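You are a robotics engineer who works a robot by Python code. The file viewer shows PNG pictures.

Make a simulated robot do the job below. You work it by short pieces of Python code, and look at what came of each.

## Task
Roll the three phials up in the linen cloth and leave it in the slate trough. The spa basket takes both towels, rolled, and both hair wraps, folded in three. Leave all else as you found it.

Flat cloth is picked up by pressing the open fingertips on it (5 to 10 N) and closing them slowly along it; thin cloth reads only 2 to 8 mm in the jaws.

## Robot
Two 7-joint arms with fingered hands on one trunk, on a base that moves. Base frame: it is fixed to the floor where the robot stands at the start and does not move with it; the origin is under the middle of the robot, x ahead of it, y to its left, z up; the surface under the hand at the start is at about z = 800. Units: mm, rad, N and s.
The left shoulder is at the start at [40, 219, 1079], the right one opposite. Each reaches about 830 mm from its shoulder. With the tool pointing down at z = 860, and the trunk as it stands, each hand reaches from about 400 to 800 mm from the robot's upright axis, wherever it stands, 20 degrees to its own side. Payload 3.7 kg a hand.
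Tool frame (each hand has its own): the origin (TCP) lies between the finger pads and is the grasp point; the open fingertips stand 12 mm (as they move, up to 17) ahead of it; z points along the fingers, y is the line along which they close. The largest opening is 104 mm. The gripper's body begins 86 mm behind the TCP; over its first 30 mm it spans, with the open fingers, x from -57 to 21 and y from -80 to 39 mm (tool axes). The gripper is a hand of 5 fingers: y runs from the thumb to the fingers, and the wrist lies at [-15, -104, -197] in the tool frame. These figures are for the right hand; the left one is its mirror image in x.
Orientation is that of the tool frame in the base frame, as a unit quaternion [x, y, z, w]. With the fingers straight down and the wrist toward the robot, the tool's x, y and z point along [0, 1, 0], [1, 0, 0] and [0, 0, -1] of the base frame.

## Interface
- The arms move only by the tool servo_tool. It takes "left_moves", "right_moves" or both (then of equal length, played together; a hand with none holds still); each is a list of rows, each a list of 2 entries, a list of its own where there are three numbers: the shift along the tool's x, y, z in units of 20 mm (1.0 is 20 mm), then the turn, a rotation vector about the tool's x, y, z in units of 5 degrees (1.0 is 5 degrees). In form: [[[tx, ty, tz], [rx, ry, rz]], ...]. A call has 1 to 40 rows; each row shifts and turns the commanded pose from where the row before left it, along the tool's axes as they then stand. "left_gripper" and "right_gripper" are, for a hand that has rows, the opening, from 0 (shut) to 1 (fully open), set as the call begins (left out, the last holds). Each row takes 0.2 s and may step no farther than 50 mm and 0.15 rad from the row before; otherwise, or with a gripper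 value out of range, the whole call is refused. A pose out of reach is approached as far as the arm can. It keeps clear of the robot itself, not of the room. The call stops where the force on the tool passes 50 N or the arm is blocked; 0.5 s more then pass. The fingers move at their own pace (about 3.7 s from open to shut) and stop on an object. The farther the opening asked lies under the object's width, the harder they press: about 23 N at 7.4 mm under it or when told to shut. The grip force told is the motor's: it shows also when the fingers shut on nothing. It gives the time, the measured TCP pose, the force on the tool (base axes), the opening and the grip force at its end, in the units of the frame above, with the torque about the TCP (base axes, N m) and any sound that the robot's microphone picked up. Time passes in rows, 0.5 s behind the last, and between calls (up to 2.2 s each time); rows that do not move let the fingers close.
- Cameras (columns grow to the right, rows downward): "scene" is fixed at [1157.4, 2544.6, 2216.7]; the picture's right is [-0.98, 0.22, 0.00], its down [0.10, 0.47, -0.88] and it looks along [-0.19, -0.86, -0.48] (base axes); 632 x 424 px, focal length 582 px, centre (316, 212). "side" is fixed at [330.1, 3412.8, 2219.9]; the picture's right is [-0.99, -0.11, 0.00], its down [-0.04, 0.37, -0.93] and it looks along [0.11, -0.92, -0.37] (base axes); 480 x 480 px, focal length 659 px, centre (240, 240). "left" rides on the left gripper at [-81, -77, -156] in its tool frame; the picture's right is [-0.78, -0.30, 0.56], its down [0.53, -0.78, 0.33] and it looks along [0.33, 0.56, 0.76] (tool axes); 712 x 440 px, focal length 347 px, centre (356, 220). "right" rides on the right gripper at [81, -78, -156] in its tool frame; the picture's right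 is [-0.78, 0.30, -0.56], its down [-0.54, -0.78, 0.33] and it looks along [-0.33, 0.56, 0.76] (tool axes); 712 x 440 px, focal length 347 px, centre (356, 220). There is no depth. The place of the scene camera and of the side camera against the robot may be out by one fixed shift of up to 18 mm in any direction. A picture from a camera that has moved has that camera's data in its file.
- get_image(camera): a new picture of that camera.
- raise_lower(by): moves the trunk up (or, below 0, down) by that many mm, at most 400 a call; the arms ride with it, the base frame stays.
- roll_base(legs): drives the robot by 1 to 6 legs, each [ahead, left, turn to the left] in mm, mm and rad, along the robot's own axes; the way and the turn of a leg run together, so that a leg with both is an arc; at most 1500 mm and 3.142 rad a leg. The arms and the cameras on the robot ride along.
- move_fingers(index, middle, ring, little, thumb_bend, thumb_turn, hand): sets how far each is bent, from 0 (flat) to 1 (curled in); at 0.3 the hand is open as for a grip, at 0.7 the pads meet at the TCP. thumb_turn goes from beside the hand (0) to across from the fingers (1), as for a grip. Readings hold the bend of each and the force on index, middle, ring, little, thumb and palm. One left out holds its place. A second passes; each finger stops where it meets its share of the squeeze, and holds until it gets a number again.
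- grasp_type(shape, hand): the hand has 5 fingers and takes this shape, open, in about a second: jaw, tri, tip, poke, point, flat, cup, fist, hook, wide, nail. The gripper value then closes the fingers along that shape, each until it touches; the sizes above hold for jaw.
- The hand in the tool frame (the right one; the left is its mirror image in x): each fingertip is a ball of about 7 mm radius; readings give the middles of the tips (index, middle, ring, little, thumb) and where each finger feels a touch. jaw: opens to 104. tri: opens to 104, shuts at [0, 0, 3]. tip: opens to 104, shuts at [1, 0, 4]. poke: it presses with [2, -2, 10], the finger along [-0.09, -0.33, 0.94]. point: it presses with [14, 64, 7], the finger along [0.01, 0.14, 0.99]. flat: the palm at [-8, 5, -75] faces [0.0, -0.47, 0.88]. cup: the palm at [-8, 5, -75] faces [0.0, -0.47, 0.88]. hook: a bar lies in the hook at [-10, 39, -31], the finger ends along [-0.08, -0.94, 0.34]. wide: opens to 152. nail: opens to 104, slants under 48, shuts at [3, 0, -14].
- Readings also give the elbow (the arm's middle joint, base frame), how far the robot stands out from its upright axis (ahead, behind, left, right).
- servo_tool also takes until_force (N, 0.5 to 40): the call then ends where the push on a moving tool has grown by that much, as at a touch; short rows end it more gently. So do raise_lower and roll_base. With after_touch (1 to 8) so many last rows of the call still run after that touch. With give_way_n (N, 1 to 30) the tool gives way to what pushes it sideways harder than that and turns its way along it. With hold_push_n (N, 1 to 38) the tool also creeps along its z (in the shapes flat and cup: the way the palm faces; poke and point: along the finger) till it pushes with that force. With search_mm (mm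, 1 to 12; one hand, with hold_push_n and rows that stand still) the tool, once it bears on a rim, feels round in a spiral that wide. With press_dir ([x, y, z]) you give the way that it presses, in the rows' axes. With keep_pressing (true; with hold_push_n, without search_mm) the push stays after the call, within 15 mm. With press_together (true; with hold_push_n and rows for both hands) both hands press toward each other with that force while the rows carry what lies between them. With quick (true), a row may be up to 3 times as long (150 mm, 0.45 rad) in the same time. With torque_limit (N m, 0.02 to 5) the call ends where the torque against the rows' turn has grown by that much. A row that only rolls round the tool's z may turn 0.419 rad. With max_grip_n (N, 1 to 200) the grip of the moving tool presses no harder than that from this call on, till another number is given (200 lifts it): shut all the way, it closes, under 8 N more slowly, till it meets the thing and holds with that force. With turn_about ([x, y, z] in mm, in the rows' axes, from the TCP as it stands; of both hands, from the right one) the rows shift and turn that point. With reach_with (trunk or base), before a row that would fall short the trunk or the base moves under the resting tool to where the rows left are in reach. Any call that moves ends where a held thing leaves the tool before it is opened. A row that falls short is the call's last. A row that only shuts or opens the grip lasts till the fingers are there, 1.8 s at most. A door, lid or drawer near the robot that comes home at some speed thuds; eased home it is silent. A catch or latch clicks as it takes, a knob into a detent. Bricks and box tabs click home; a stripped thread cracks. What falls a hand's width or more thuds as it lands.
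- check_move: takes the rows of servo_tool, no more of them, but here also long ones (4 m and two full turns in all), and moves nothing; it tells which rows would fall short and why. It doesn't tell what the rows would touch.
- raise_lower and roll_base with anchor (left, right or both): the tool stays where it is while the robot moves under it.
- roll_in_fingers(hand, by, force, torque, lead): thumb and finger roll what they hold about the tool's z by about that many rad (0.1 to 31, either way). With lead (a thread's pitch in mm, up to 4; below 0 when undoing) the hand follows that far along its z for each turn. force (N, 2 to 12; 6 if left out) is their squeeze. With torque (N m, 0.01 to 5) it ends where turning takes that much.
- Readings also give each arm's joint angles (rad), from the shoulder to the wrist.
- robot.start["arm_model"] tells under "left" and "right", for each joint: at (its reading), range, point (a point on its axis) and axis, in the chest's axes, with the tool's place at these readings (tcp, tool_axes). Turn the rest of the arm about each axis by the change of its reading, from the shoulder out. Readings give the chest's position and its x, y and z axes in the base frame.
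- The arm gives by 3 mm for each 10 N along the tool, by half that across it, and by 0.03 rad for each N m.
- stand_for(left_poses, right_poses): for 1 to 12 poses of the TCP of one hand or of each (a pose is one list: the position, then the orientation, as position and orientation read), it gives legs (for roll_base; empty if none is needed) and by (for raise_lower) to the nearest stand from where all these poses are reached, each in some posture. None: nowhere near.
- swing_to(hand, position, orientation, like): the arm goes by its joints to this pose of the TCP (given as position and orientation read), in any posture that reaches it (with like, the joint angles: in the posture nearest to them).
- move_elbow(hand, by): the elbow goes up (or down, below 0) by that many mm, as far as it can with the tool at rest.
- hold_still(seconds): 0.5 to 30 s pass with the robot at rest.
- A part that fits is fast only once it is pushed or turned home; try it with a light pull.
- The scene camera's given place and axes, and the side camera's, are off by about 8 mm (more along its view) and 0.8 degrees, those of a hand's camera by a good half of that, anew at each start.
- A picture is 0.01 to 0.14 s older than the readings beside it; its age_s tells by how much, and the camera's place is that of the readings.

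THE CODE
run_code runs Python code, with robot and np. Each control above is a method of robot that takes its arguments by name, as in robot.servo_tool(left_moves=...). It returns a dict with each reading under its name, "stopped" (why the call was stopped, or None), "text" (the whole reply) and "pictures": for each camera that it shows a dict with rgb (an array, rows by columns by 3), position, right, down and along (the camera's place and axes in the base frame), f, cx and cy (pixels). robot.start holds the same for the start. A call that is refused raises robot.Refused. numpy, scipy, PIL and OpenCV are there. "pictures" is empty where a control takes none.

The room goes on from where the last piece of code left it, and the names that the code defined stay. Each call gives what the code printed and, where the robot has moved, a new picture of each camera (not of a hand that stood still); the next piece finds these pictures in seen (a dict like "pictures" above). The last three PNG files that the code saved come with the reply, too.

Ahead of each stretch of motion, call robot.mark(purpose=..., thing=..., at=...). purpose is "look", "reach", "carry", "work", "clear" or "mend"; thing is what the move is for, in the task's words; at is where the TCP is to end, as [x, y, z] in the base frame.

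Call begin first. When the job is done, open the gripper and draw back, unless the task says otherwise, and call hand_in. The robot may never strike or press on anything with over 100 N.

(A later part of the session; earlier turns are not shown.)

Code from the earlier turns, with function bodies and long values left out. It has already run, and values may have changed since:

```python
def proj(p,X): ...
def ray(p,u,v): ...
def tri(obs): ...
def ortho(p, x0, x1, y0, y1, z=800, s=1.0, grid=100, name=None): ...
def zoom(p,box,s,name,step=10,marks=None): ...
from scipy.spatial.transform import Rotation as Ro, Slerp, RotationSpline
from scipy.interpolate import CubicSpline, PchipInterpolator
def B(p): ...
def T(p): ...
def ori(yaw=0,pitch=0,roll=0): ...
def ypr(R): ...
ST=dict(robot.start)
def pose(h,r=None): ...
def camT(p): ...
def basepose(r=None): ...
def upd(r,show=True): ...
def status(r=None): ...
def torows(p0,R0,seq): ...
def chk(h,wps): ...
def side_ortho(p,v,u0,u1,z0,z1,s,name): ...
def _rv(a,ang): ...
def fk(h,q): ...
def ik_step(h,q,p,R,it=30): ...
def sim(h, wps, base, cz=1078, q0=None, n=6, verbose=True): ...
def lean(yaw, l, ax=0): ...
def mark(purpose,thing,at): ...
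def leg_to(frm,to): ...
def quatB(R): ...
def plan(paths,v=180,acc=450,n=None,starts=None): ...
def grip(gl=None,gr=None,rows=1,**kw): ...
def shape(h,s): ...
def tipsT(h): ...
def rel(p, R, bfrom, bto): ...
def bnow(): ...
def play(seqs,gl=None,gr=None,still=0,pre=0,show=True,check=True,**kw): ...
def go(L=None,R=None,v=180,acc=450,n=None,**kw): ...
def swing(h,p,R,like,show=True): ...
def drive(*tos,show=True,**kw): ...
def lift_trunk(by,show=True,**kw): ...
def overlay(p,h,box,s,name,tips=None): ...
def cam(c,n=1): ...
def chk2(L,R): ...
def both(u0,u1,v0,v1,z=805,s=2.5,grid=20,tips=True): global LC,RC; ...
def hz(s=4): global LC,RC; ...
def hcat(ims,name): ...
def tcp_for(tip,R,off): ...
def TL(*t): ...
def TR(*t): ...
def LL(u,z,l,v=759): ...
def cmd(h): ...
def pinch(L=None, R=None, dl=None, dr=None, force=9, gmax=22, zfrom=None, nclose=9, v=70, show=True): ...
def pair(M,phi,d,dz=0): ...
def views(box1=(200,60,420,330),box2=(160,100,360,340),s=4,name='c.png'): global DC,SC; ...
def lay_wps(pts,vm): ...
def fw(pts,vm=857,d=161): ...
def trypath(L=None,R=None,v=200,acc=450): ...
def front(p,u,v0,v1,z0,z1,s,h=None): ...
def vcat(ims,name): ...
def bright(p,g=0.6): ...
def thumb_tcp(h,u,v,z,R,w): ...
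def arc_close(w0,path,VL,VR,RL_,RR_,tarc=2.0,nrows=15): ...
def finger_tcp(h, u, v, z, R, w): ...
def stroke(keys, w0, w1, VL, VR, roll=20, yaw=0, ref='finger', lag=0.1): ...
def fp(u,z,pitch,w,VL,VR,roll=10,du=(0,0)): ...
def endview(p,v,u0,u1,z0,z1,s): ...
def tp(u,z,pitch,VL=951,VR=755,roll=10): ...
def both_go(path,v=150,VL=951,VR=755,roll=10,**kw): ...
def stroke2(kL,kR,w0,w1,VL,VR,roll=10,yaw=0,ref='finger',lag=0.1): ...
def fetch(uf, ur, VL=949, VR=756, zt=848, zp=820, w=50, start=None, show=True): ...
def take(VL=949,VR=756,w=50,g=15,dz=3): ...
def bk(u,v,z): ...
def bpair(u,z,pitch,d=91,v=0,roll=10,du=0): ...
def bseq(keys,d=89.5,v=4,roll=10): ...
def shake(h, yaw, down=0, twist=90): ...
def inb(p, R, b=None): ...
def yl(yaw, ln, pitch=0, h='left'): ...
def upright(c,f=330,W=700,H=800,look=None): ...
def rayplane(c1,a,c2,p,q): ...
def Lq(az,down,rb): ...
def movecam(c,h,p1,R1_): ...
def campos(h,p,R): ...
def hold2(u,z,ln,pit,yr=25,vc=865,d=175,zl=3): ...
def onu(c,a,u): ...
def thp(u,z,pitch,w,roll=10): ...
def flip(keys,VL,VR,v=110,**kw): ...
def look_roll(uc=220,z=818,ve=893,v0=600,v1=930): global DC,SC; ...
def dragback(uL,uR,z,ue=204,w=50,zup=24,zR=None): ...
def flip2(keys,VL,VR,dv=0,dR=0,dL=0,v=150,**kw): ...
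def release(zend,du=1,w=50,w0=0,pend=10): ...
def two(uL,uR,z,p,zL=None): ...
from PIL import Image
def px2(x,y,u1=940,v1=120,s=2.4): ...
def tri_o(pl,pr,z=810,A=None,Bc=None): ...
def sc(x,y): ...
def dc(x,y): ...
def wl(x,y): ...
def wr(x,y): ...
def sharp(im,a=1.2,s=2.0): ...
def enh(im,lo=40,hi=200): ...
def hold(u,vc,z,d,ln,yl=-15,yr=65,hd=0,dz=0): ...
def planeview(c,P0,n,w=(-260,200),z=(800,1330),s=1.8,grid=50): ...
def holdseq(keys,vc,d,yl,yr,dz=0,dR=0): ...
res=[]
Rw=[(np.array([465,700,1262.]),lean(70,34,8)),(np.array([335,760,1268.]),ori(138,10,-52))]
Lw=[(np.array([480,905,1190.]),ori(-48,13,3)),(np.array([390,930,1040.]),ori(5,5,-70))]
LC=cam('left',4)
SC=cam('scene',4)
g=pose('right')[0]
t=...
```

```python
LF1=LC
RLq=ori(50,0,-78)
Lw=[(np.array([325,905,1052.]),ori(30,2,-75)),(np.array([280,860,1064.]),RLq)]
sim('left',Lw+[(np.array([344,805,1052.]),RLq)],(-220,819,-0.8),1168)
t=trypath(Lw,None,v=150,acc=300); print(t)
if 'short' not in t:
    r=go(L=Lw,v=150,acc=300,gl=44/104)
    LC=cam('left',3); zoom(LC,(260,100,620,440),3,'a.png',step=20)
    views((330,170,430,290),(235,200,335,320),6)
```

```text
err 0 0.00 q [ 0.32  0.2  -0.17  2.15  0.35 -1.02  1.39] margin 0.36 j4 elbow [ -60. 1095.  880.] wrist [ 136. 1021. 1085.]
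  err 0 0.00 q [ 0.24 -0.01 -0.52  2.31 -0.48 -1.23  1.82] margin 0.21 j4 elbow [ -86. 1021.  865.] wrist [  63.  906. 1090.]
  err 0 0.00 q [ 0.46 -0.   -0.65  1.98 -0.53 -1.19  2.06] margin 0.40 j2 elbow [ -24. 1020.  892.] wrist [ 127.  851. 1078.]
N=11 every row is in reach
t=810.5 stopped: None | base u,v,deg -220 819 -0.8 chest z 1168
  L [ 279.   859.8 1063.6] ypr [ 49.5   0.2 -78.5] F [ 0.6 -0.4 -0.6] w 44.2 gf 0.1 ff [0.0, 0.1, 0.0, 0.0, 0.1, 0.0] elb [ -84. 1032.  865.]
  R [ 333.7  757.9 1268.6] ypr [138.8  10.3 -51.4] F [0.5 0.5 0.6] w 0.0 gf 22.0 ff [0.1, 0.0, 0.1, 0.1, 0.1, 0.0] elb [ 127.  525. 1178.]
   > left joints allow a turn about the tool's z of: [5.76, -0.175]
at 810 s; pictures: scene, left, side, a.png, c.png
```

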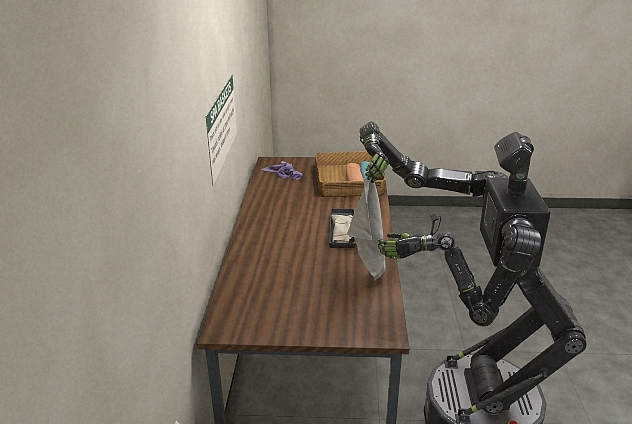

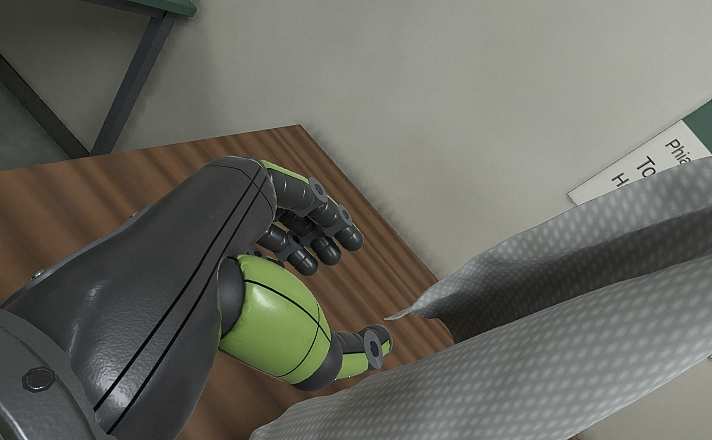

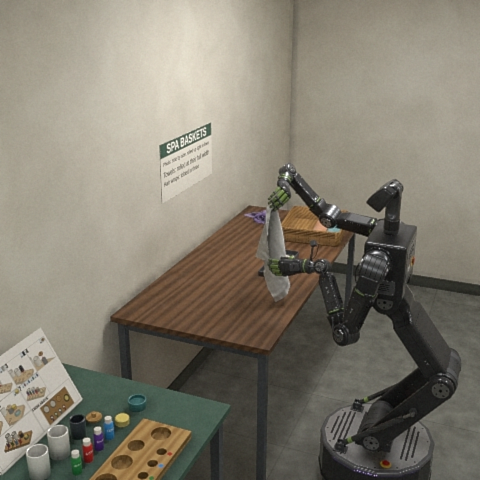

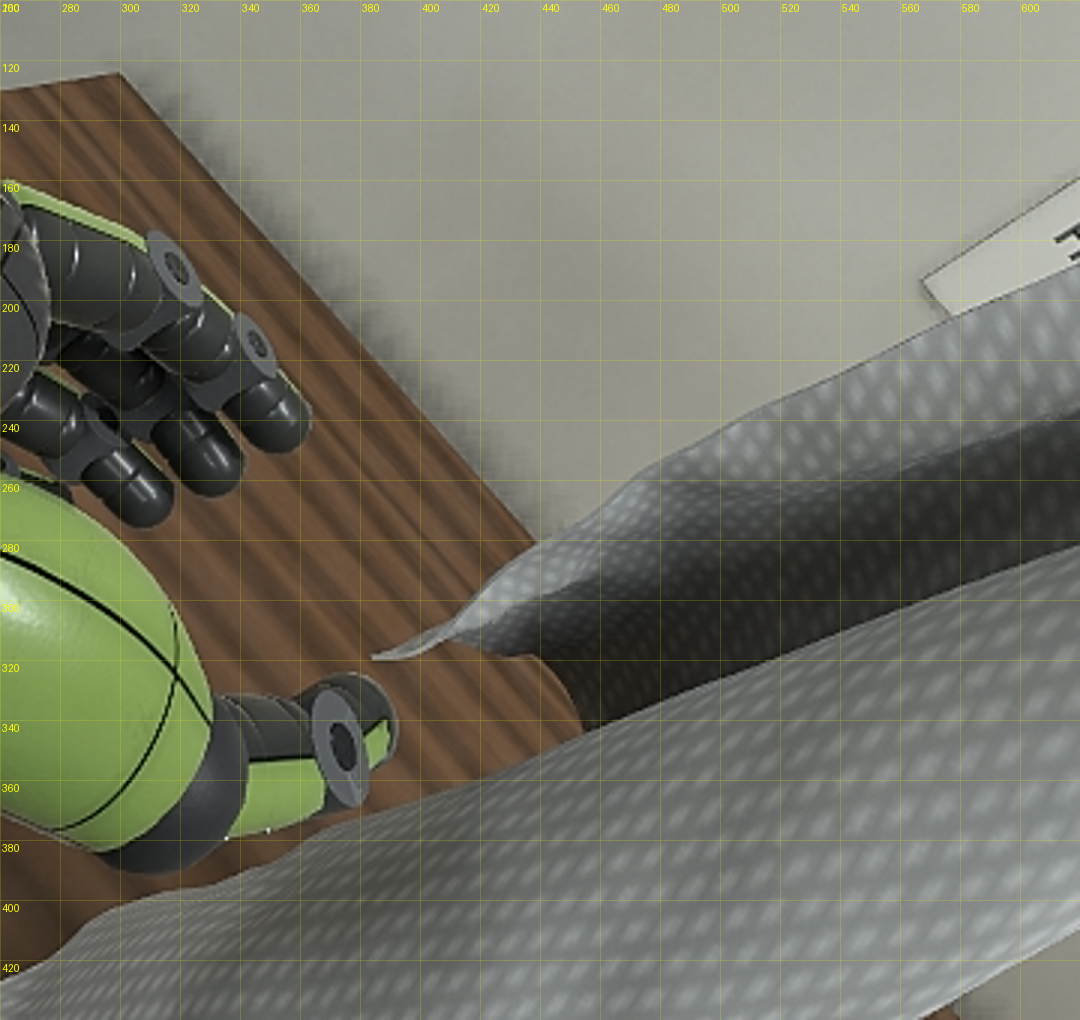

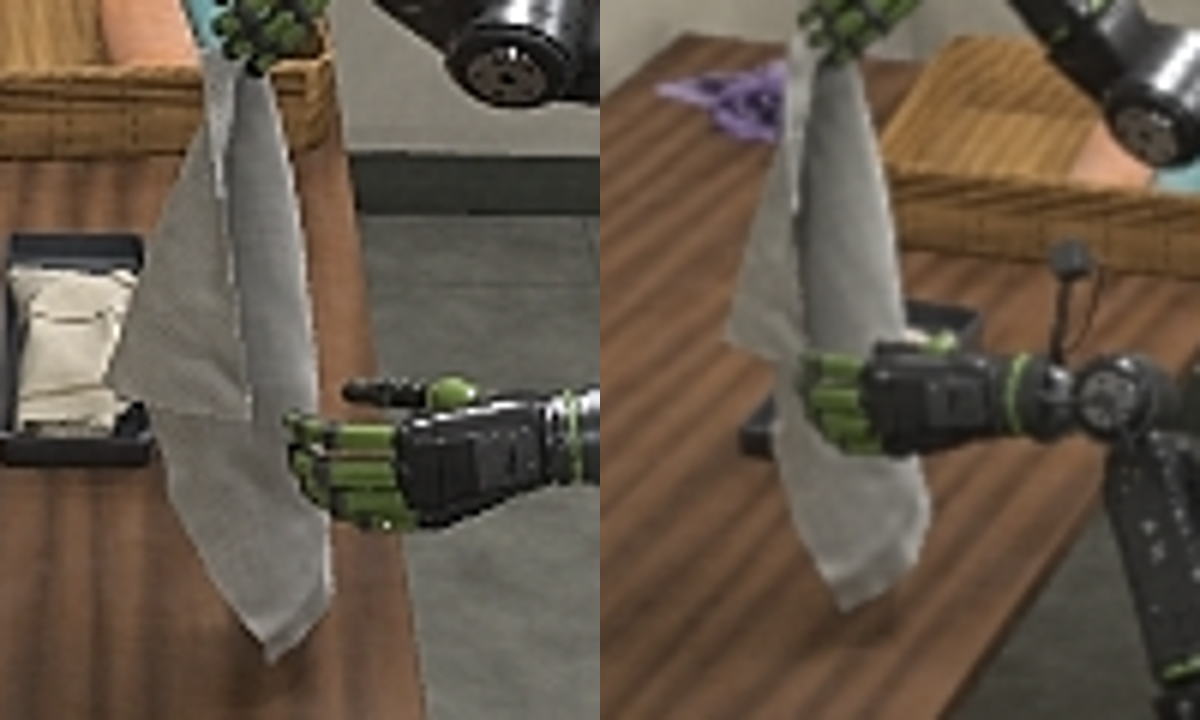

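```python
print('F',tri([(LF1,527,396),(LC,384,319)]))
print('ridge',tri([(LF1,491,292),(LC,437,319)]))
# hem points: intersect rays of the first view with the edge line of the second
for a,p,q in(((552,381),(412,307),(440,280)),((575,353),(440,280),(474,256)),((610,327),(474,256),(520,234))):
    print('hem',rayplane(LF1,a,LC,p,q).round())
# cone silhouette bearing
for px in((380,370),(450,345),(520,320)): print(ray(LC,*px).round(2),(LC['position']+ray(LC,*px)*210).round())
print(tipsT('left').round())
```

```text
F (array([ 326. ,  819.8, 1028.2]), [np.float64(1.55064390995449), np.float64(1.5506439099545495)])
ridge (array([ 415.5,  759.6, 1012.3]), [np.float64(4.722137406158795), np.float64(4.722137406158951)])
hem [ 328.  815. 1047.]
hem [ 333.  818. 1070.]
hem [ 335.  820. 1094.]
[ 0.7 -0.3 -0.6] [ 270.  817. 1042.]
[ 0.8 -0.4 -0.5] [ 287.  801. 1075.]
[ 0.8 -0.5 -0.3] [ 298.  789. 1111.]
[[ 302.  879. 1069.]
 [ 299.  882. 1052.]
 [ 295.  886. 1037.]
 [ 284.  898. 1025.]
 [ 263.  835. 1063.]]
at 810 s; pictures: none, as the robot has not moved
```

```python
RLq=ori(43,0,-78)
r=go(L=[(np.array([316,834,1056.]),RLq),(np.array([345,808,1051.]),RLq)],v=90,acc=250,gl=38/104,still=1)
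LC=cam('left',2); zoom(LC,(260,160,540,420),4,'a.png',step=0)
views((330,190,420,280),(235,220,325,310),8)
```

```text
t=812.2 stopped: None | base u,v,deg -220 819 -0.8 chest z 1168
  L [ 345.   808.4 1051.7] ypr [ 42.5   0.3 -78.6] F [ 0.5 -0.5 -0.5] w 39.6 gf 0.2 ff [0.1, 0.1, 0.1, 0.0, 0.0, 0.0] elb [   3. 1089.  913.]
  R [ 334.1  757.5 1268.8] ypr [138.8  10.3 -51.4] F [0.6 0.4 0.5] w 0.0 gf 21.8 ff [0.0, 0.0, 0.0, 0.0, 0.0, 0.1] elb [ 127.  524. 1178.]
   > left joints allow a turn about the tool's z of: [1.222, -1.396]
at 813 s; pictures: scene, left, side, a.png, c.png
```

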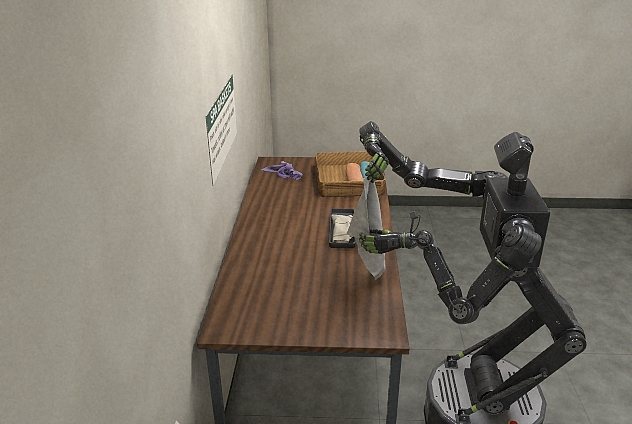

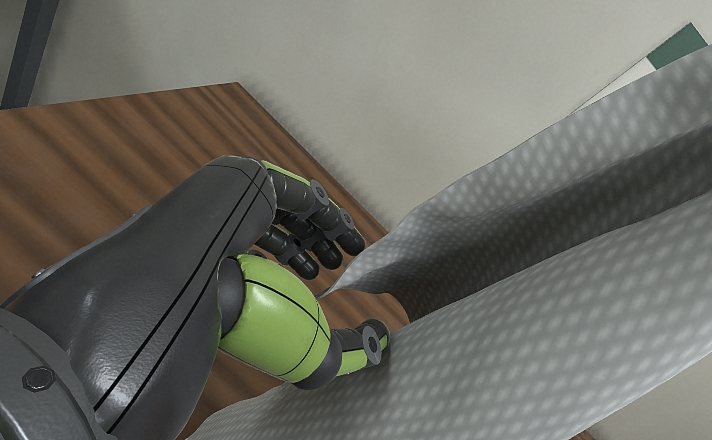

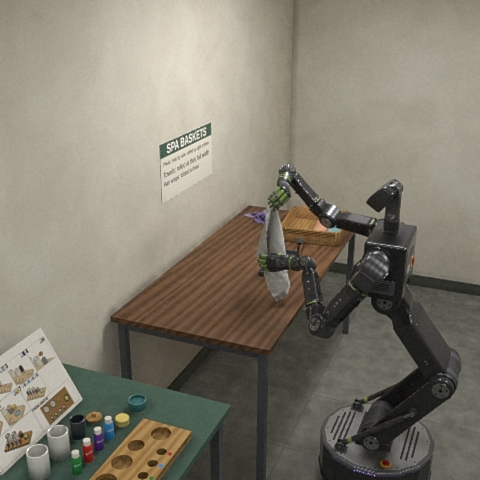

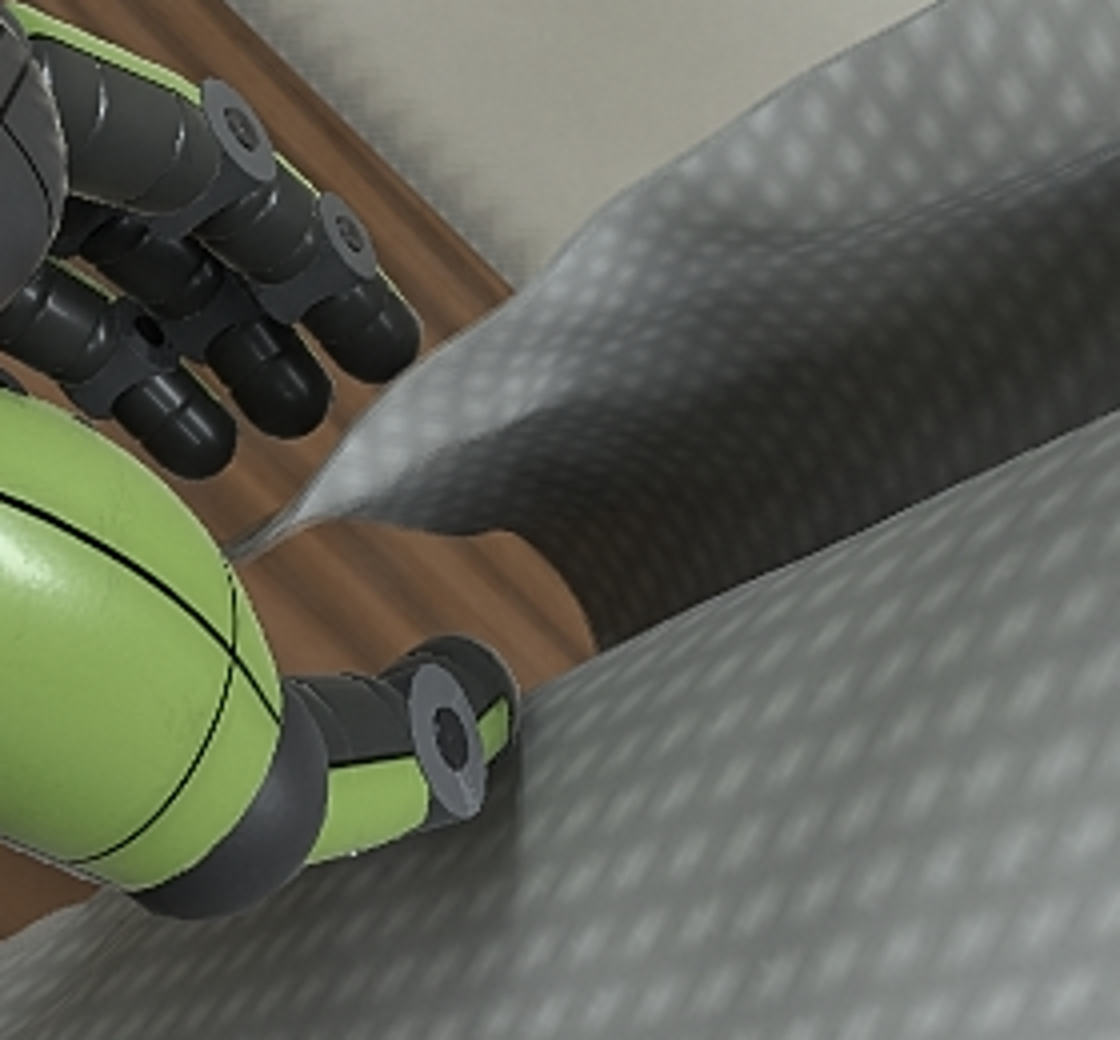

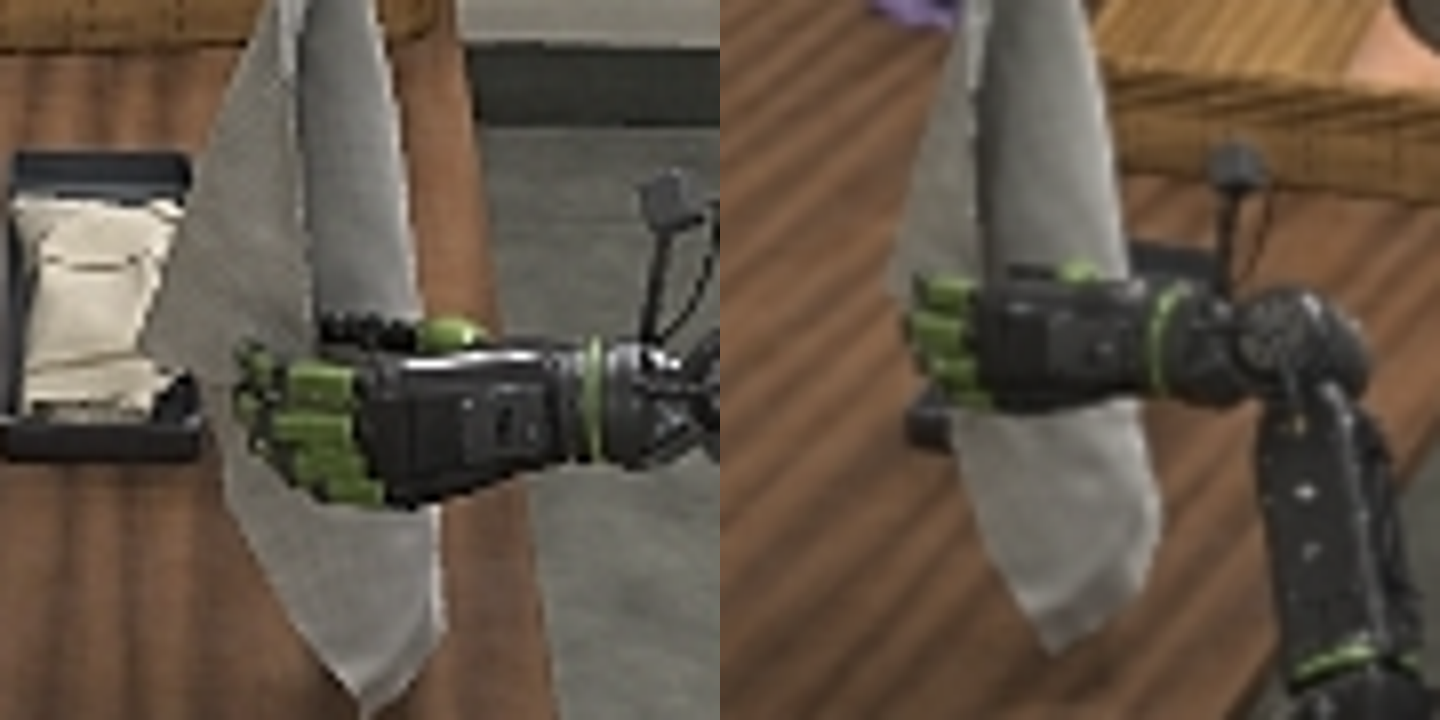

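```python
p0,R0_=cmd('left')
r=play({'left':[(p0+np.array([4,-1,1])*s,R0_) for s in(.3,.65,1)]},gl=0,still=5,max_grip_n=22)
print(ST['left_fingertips'])
LC=cam('left',1); zoom(LC,(260,160,540,420),3,'a.png',step=0)
pr0,Rr0=cmd('right'); pl0,Rl0=cmd('left'); print(np.linalg.norm(pr0-pl0))
Rr1=ori(88,15,-40); Rl1=lean(-8,30,0); pr1=np.array([485,685,1226.])
sr=Slerp([0,1],Ro.from_matrix([Rr0,Rr1])); sl=Slerp([0,1],Ro.from_matrix([Rl0,Rl1]))
Lw=[];Rw=[]; d0=pl0-pr0; f0=np.arctan2(d0[1],-d0[2])
for s in(.25,.5,.75,1):
    f=f0+(np.radians(93)-f0)*s; pr=pr0+(pr1-pr0)*s; rad=214
    Rw.append((pr,sr(s).as_matrix())); Lw.append((pr+[d0[0]*(1-s),rad*np.sin(f),-rad*np.cos(f)],sl(s).as_matrix()))
print(trypath(Lw,Rw,v=150,acc=250))
print([int(np.linalg.norm(campos('left',*a)-campos('right',*b))) for a,b in zip(Lw,Rw)])
print([ (campos('left',*a).round(),b[0].round()) for a,b in zip(Lw,Rw)])
```

```text
t=814.9 stopped: None | base u,v,deg -220 819 -0.8 chest z 1168
  L [ 349.2  807.5 1053. ] ypr [ 42.5   0.2 -78.5] F [ 0.7 -0.4 -0.7] w 0.0 gf 10.9 ff [0.0, 0.0, 0.0, 0.1, 0.0, 0.1] elb [   6. 1087.  914.]
  R [ 334.2  757.5 1268.8] ypr [138.8  10.3 -51.4] F [0.7 0.5 0.5] w 0.0 gf 21.5 ff [0.1, 0.0, 0.0, 0.1, 0.0, 0.0] elb [ 127.  524. 1178.]
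   > left joints allow a turn about the tool's z of: [1.222, -1.396]
[[-7.6, 3.7, 4.5], [10.8, 2.2, 4.9], [26.3, 0.7, -0.3], [42.4, 1.3, -12.1], [0.4, -9.9, 4.2]]
222.02984033683398
N=19 every row is in reach
[314, 304, 278, 238]
[(array([ 237.,  872., 1202.]), array([ 372.,  739., 1258.])), (array([ 271.,  876., 1242.]), array([ 410.,  721., 1247.])), (array([ 302.,  862., 1286.]), array([ 447.,  703., 1237.])), (array([ 330.,  829., 1328.]), array([ 485.,  685., 1226.]))]
at 817 s; pictures: scene, left, side, a.png
```

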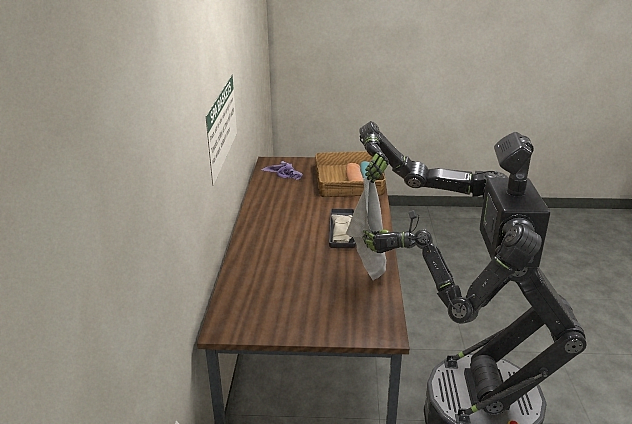

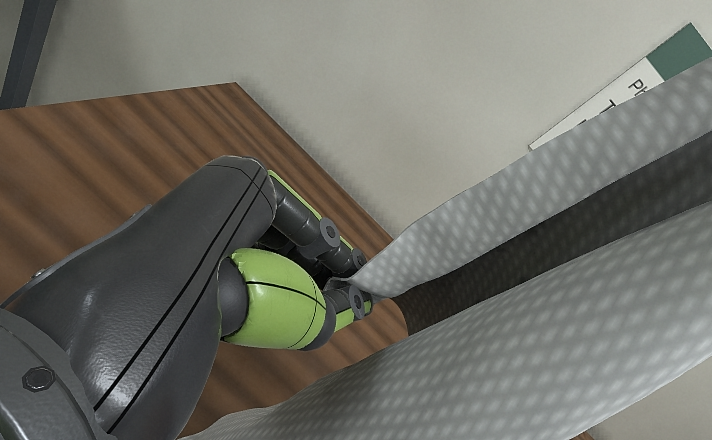

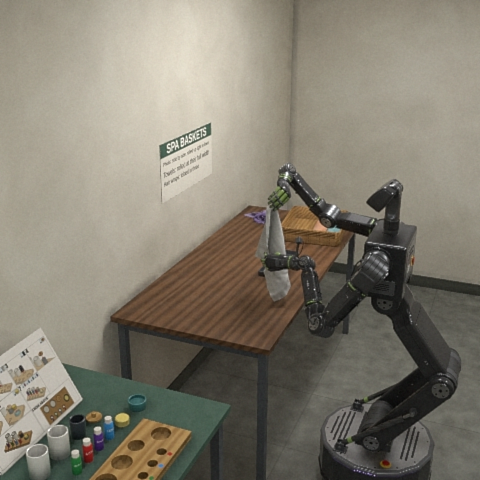

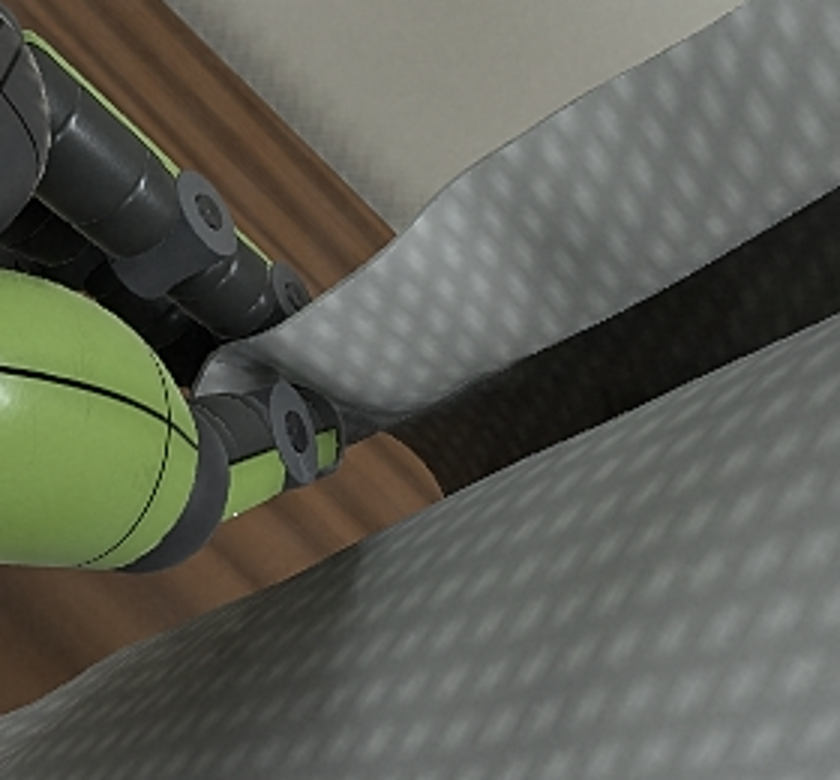

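```python
mark('mend','white hair wrap',(485,790,1232))
r=go(L=Lw,R=Rw,v=160,acc=250,still=2,max_grip_n=22)
for h in('left','right'): print(ST[h+'_fingertips'])
LC=cam('left',1);RC=cam('right',1);P0=(pose('left')[0]+pose('right')[0])/2
hcat([planeview(c,P0,np.array([1.,0,0]),w=(-200,200),z=(800,1290)) for c in(LC,RC)],'a.png')
views((250,140,420,330),(190,170,350,340),4.5)
```

```text
t=822.1 stopped: None | base u,v,deg -220 819 -0.8 chest z 1167
  L [ 484.2  898.6 1238.1] ypr [-9.4 30.3  4.2] F [ 0.5 -0.8 -0.6] w 0.0 gf 22.4 ff [0.0, 0.1, 0.0, 0.0, 0.0, 0.0] elb [ 128. 1116. 1201.]
  R [ 485.5  687.4 1225.5] ypr [ 88.7  14.9 -39.7] F [0.6 0.5 0.5] w 0.0 gf 22.2 ff [0.0, 0.0, 0.0, 0.0, 0.0, 0.1] elb [ 123.  514. 1192.]
   > left joints allow a turn about the tool's z of: [1.222, -1.396]
   > right joints allow a turn about the tool's z of: [3.142, -0.175]
[[-6.4, 1.5, 4.1], [12.2, 3.1, 4.5], [26.3, 0.7, -0.3], [42.4, 1.3, -12.1], [4.2, -4.8, 2.1]]
[[10.0, 6.0, 4.7], [-10.4, 1.6, 4.2], [-27.3, 0.6, -0.2], [-41.5, 1.3, -11.7], [1.5, -4.4, 3.1]]
at 823 s; pictures: scene, right, left, side, a.png, c.png
```

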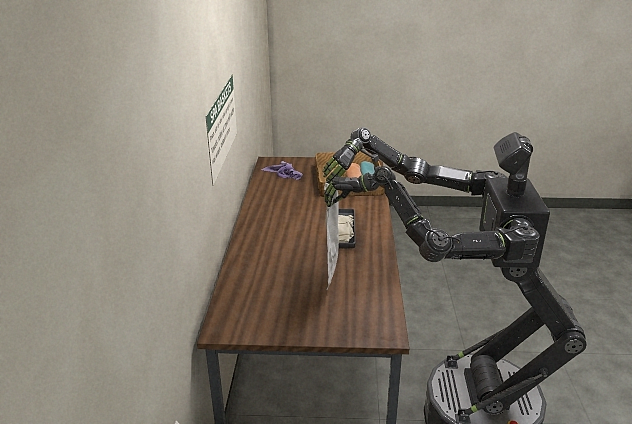

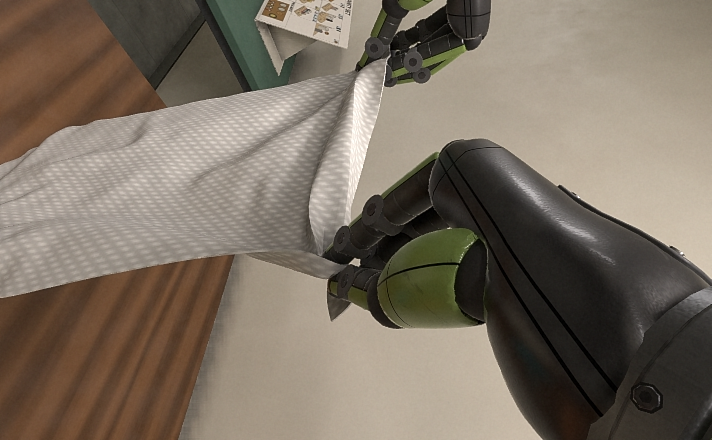

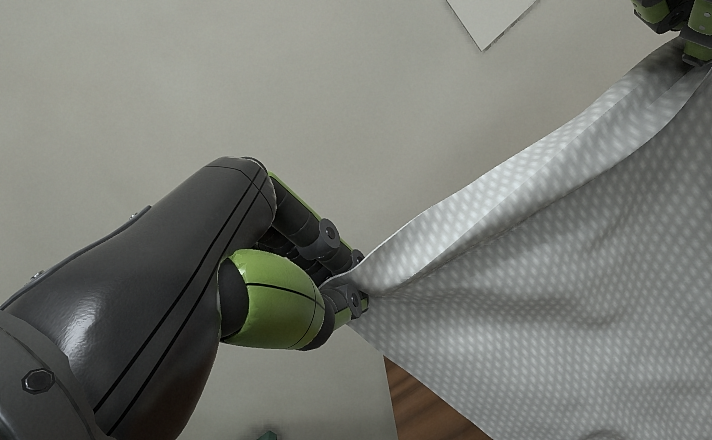

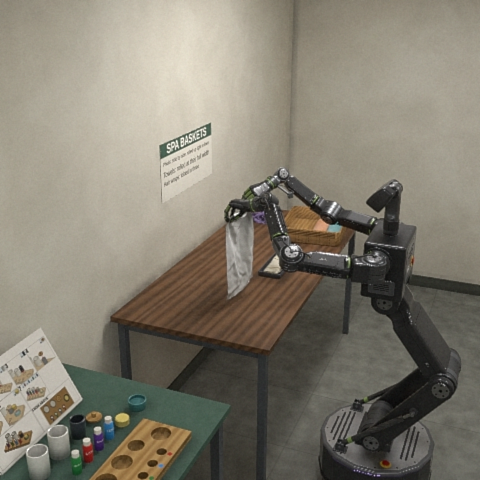

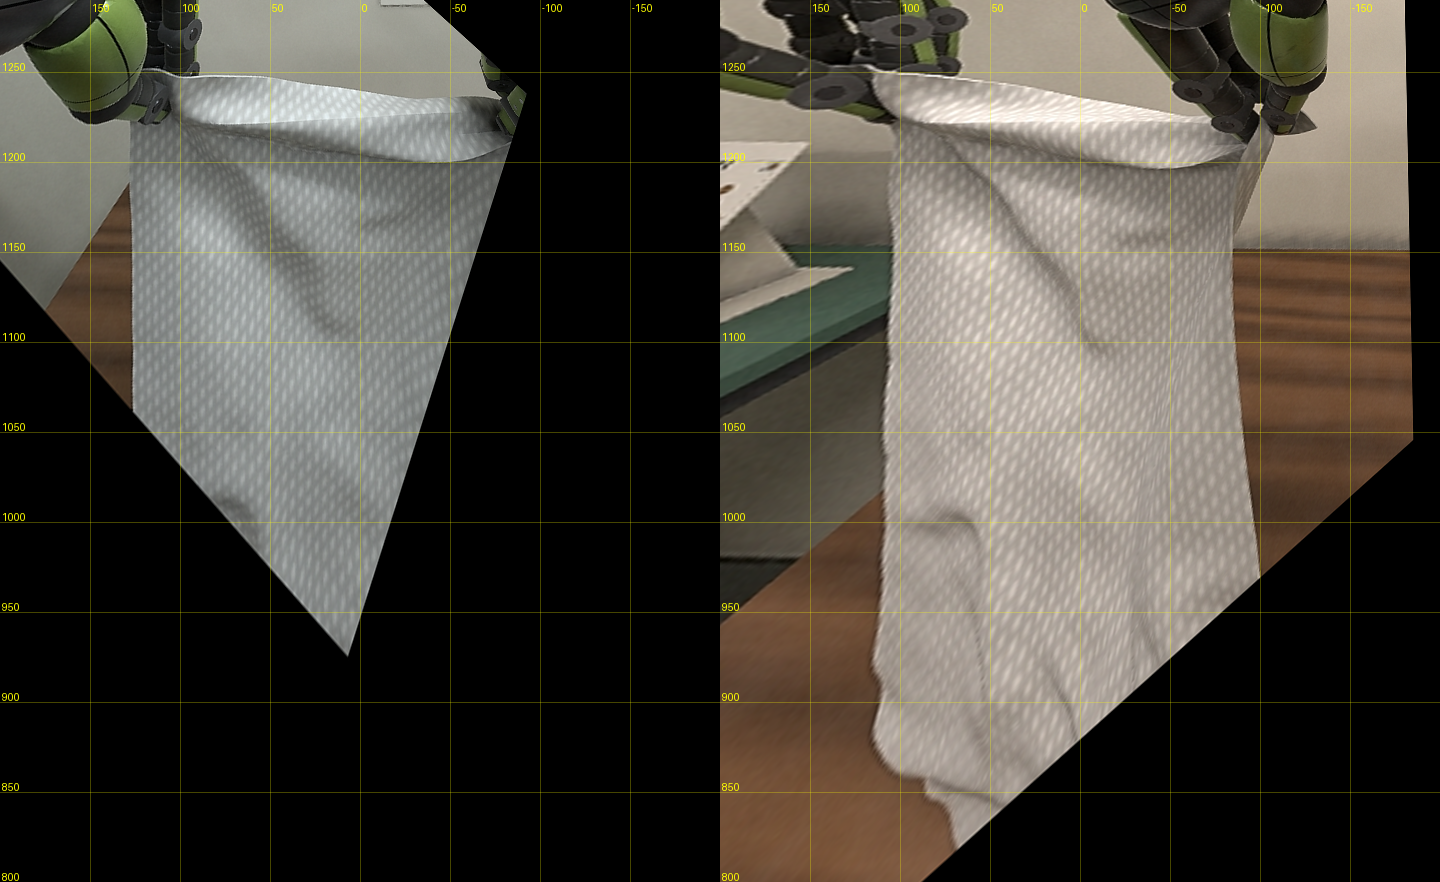

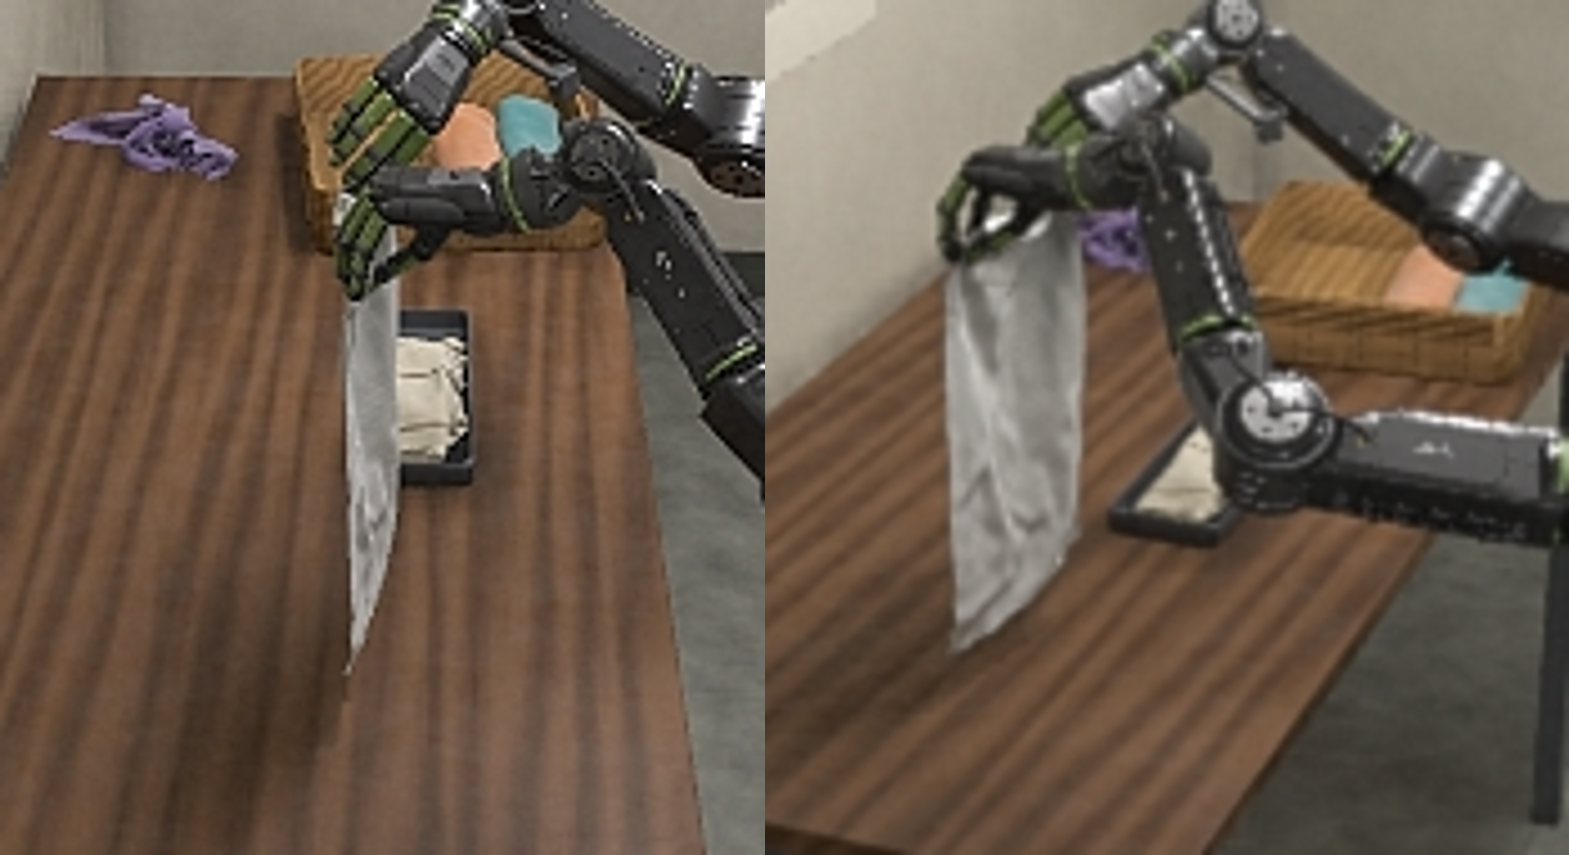

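```python
for z in(1238,880,860,840): print(z,proj(SC,np.array([486,918.,z])).round(1),proj(SC,np.array([484,899.,z])).round(1))
print('seen',(250+355/4.5,140+297/4.5),(250+348/4.5,140+673/4.5))
zoom(SC,(315,195,345,300),9,'a.png',step=5,marks=[tuple(proj(SC,t)) for t in tipsT('left')])
```

```text
1238 [329.3 205.3] [329.9 202.8]
880 [328.2 286.9] [328.9 284. ]
860 [328.2 291.1] [328.8 288.2]
840 [328.1 295.2] [328.8 292.3]
seen (328.8888888888889, 206.0) (327.3333333333333, 289.55555555555554)
at 823 s; pictures: a.png
```

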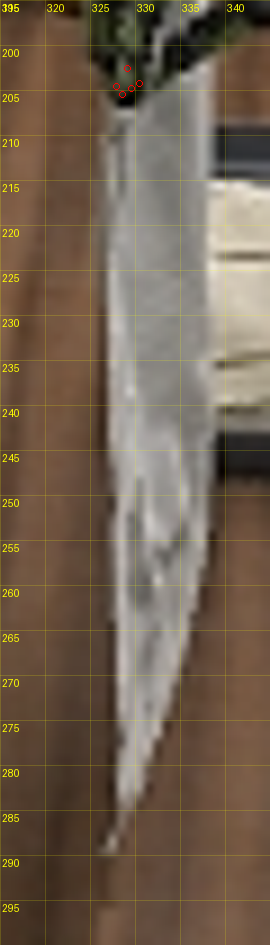

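```python
def keyseq(keys,mk):
    K=np.array(keys,float); f=PchipInterpolator(K[:,0],K[:,1:]); N=int(round(K[-1,0]/0.2))
    W=[mk(*f(min(0.2*k,K[-1,0]))) for k in range(1,N+1)]
    return {'left':[x[0] for x in W],'right':[x[1] for x in W]}
def mkw(u,z,ln,rr,du,dz,d):
    return (np.array([u,793+d/2,z]),lean(-10,ln,0)),(np.array([u+du,793-d/2,z+dz]),ori(87,10,rr))
keys=[(0,484,1238,30,-40,1,-12.5,211),(0.4,474,1215,30,-38,1,-13,214),(0.8,448,1176,30,-35,2,-13,217),(1.4,378,1125,28,-30,4,-13,218),(2.0,290,1075,22,-26,5,-12,218),(2.6,218,1030,12,-20,5,-12,218),(3.0,194,995,5,-12,4,-12,218),(3.6,178,945,0,-5,1,-13,218)]
sq=keyseq(keys,mkw)
mark('work','white hair wrap',(178,793,945))
r=play(sq,still=1)
both(140,520,620,960,z=804,s=2.5,grid=20,tips=False)
views((290,180,430,330),(200,220,330,350),6)
```

```text
t=827.4 stopped: None | base u,v,deg -220 819 -0.8 chest z 1168
  L [180.3 902.2 941.1] ypr [-10.5   0.7  -0.3] F [ 0.9 -4.8 -0.8] w 0.0 gf 21.6 ff [0.0, 0.1, 0.0, 0.0, 0.0, 0.0] elb [  54. 1216. 1048.]
  R [174.  680.2 934.9] ypr [87.8  9.9 -4.5] F [0.5 4.4 1. ] w 0.0 gf 21.9 ff [0.0, 0.0, 0.1, 0.0, 0.1, 0.0] elb [-39. 369. 998.]
   > left joints allow a turn about the tool's z of: [4.189, -1.571]
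   > right joints allow a turn about the tool's z of: [1.92, -2.793]
at 828 s; pictures: scene, right, left, side, a.png, b.png, c.png
```

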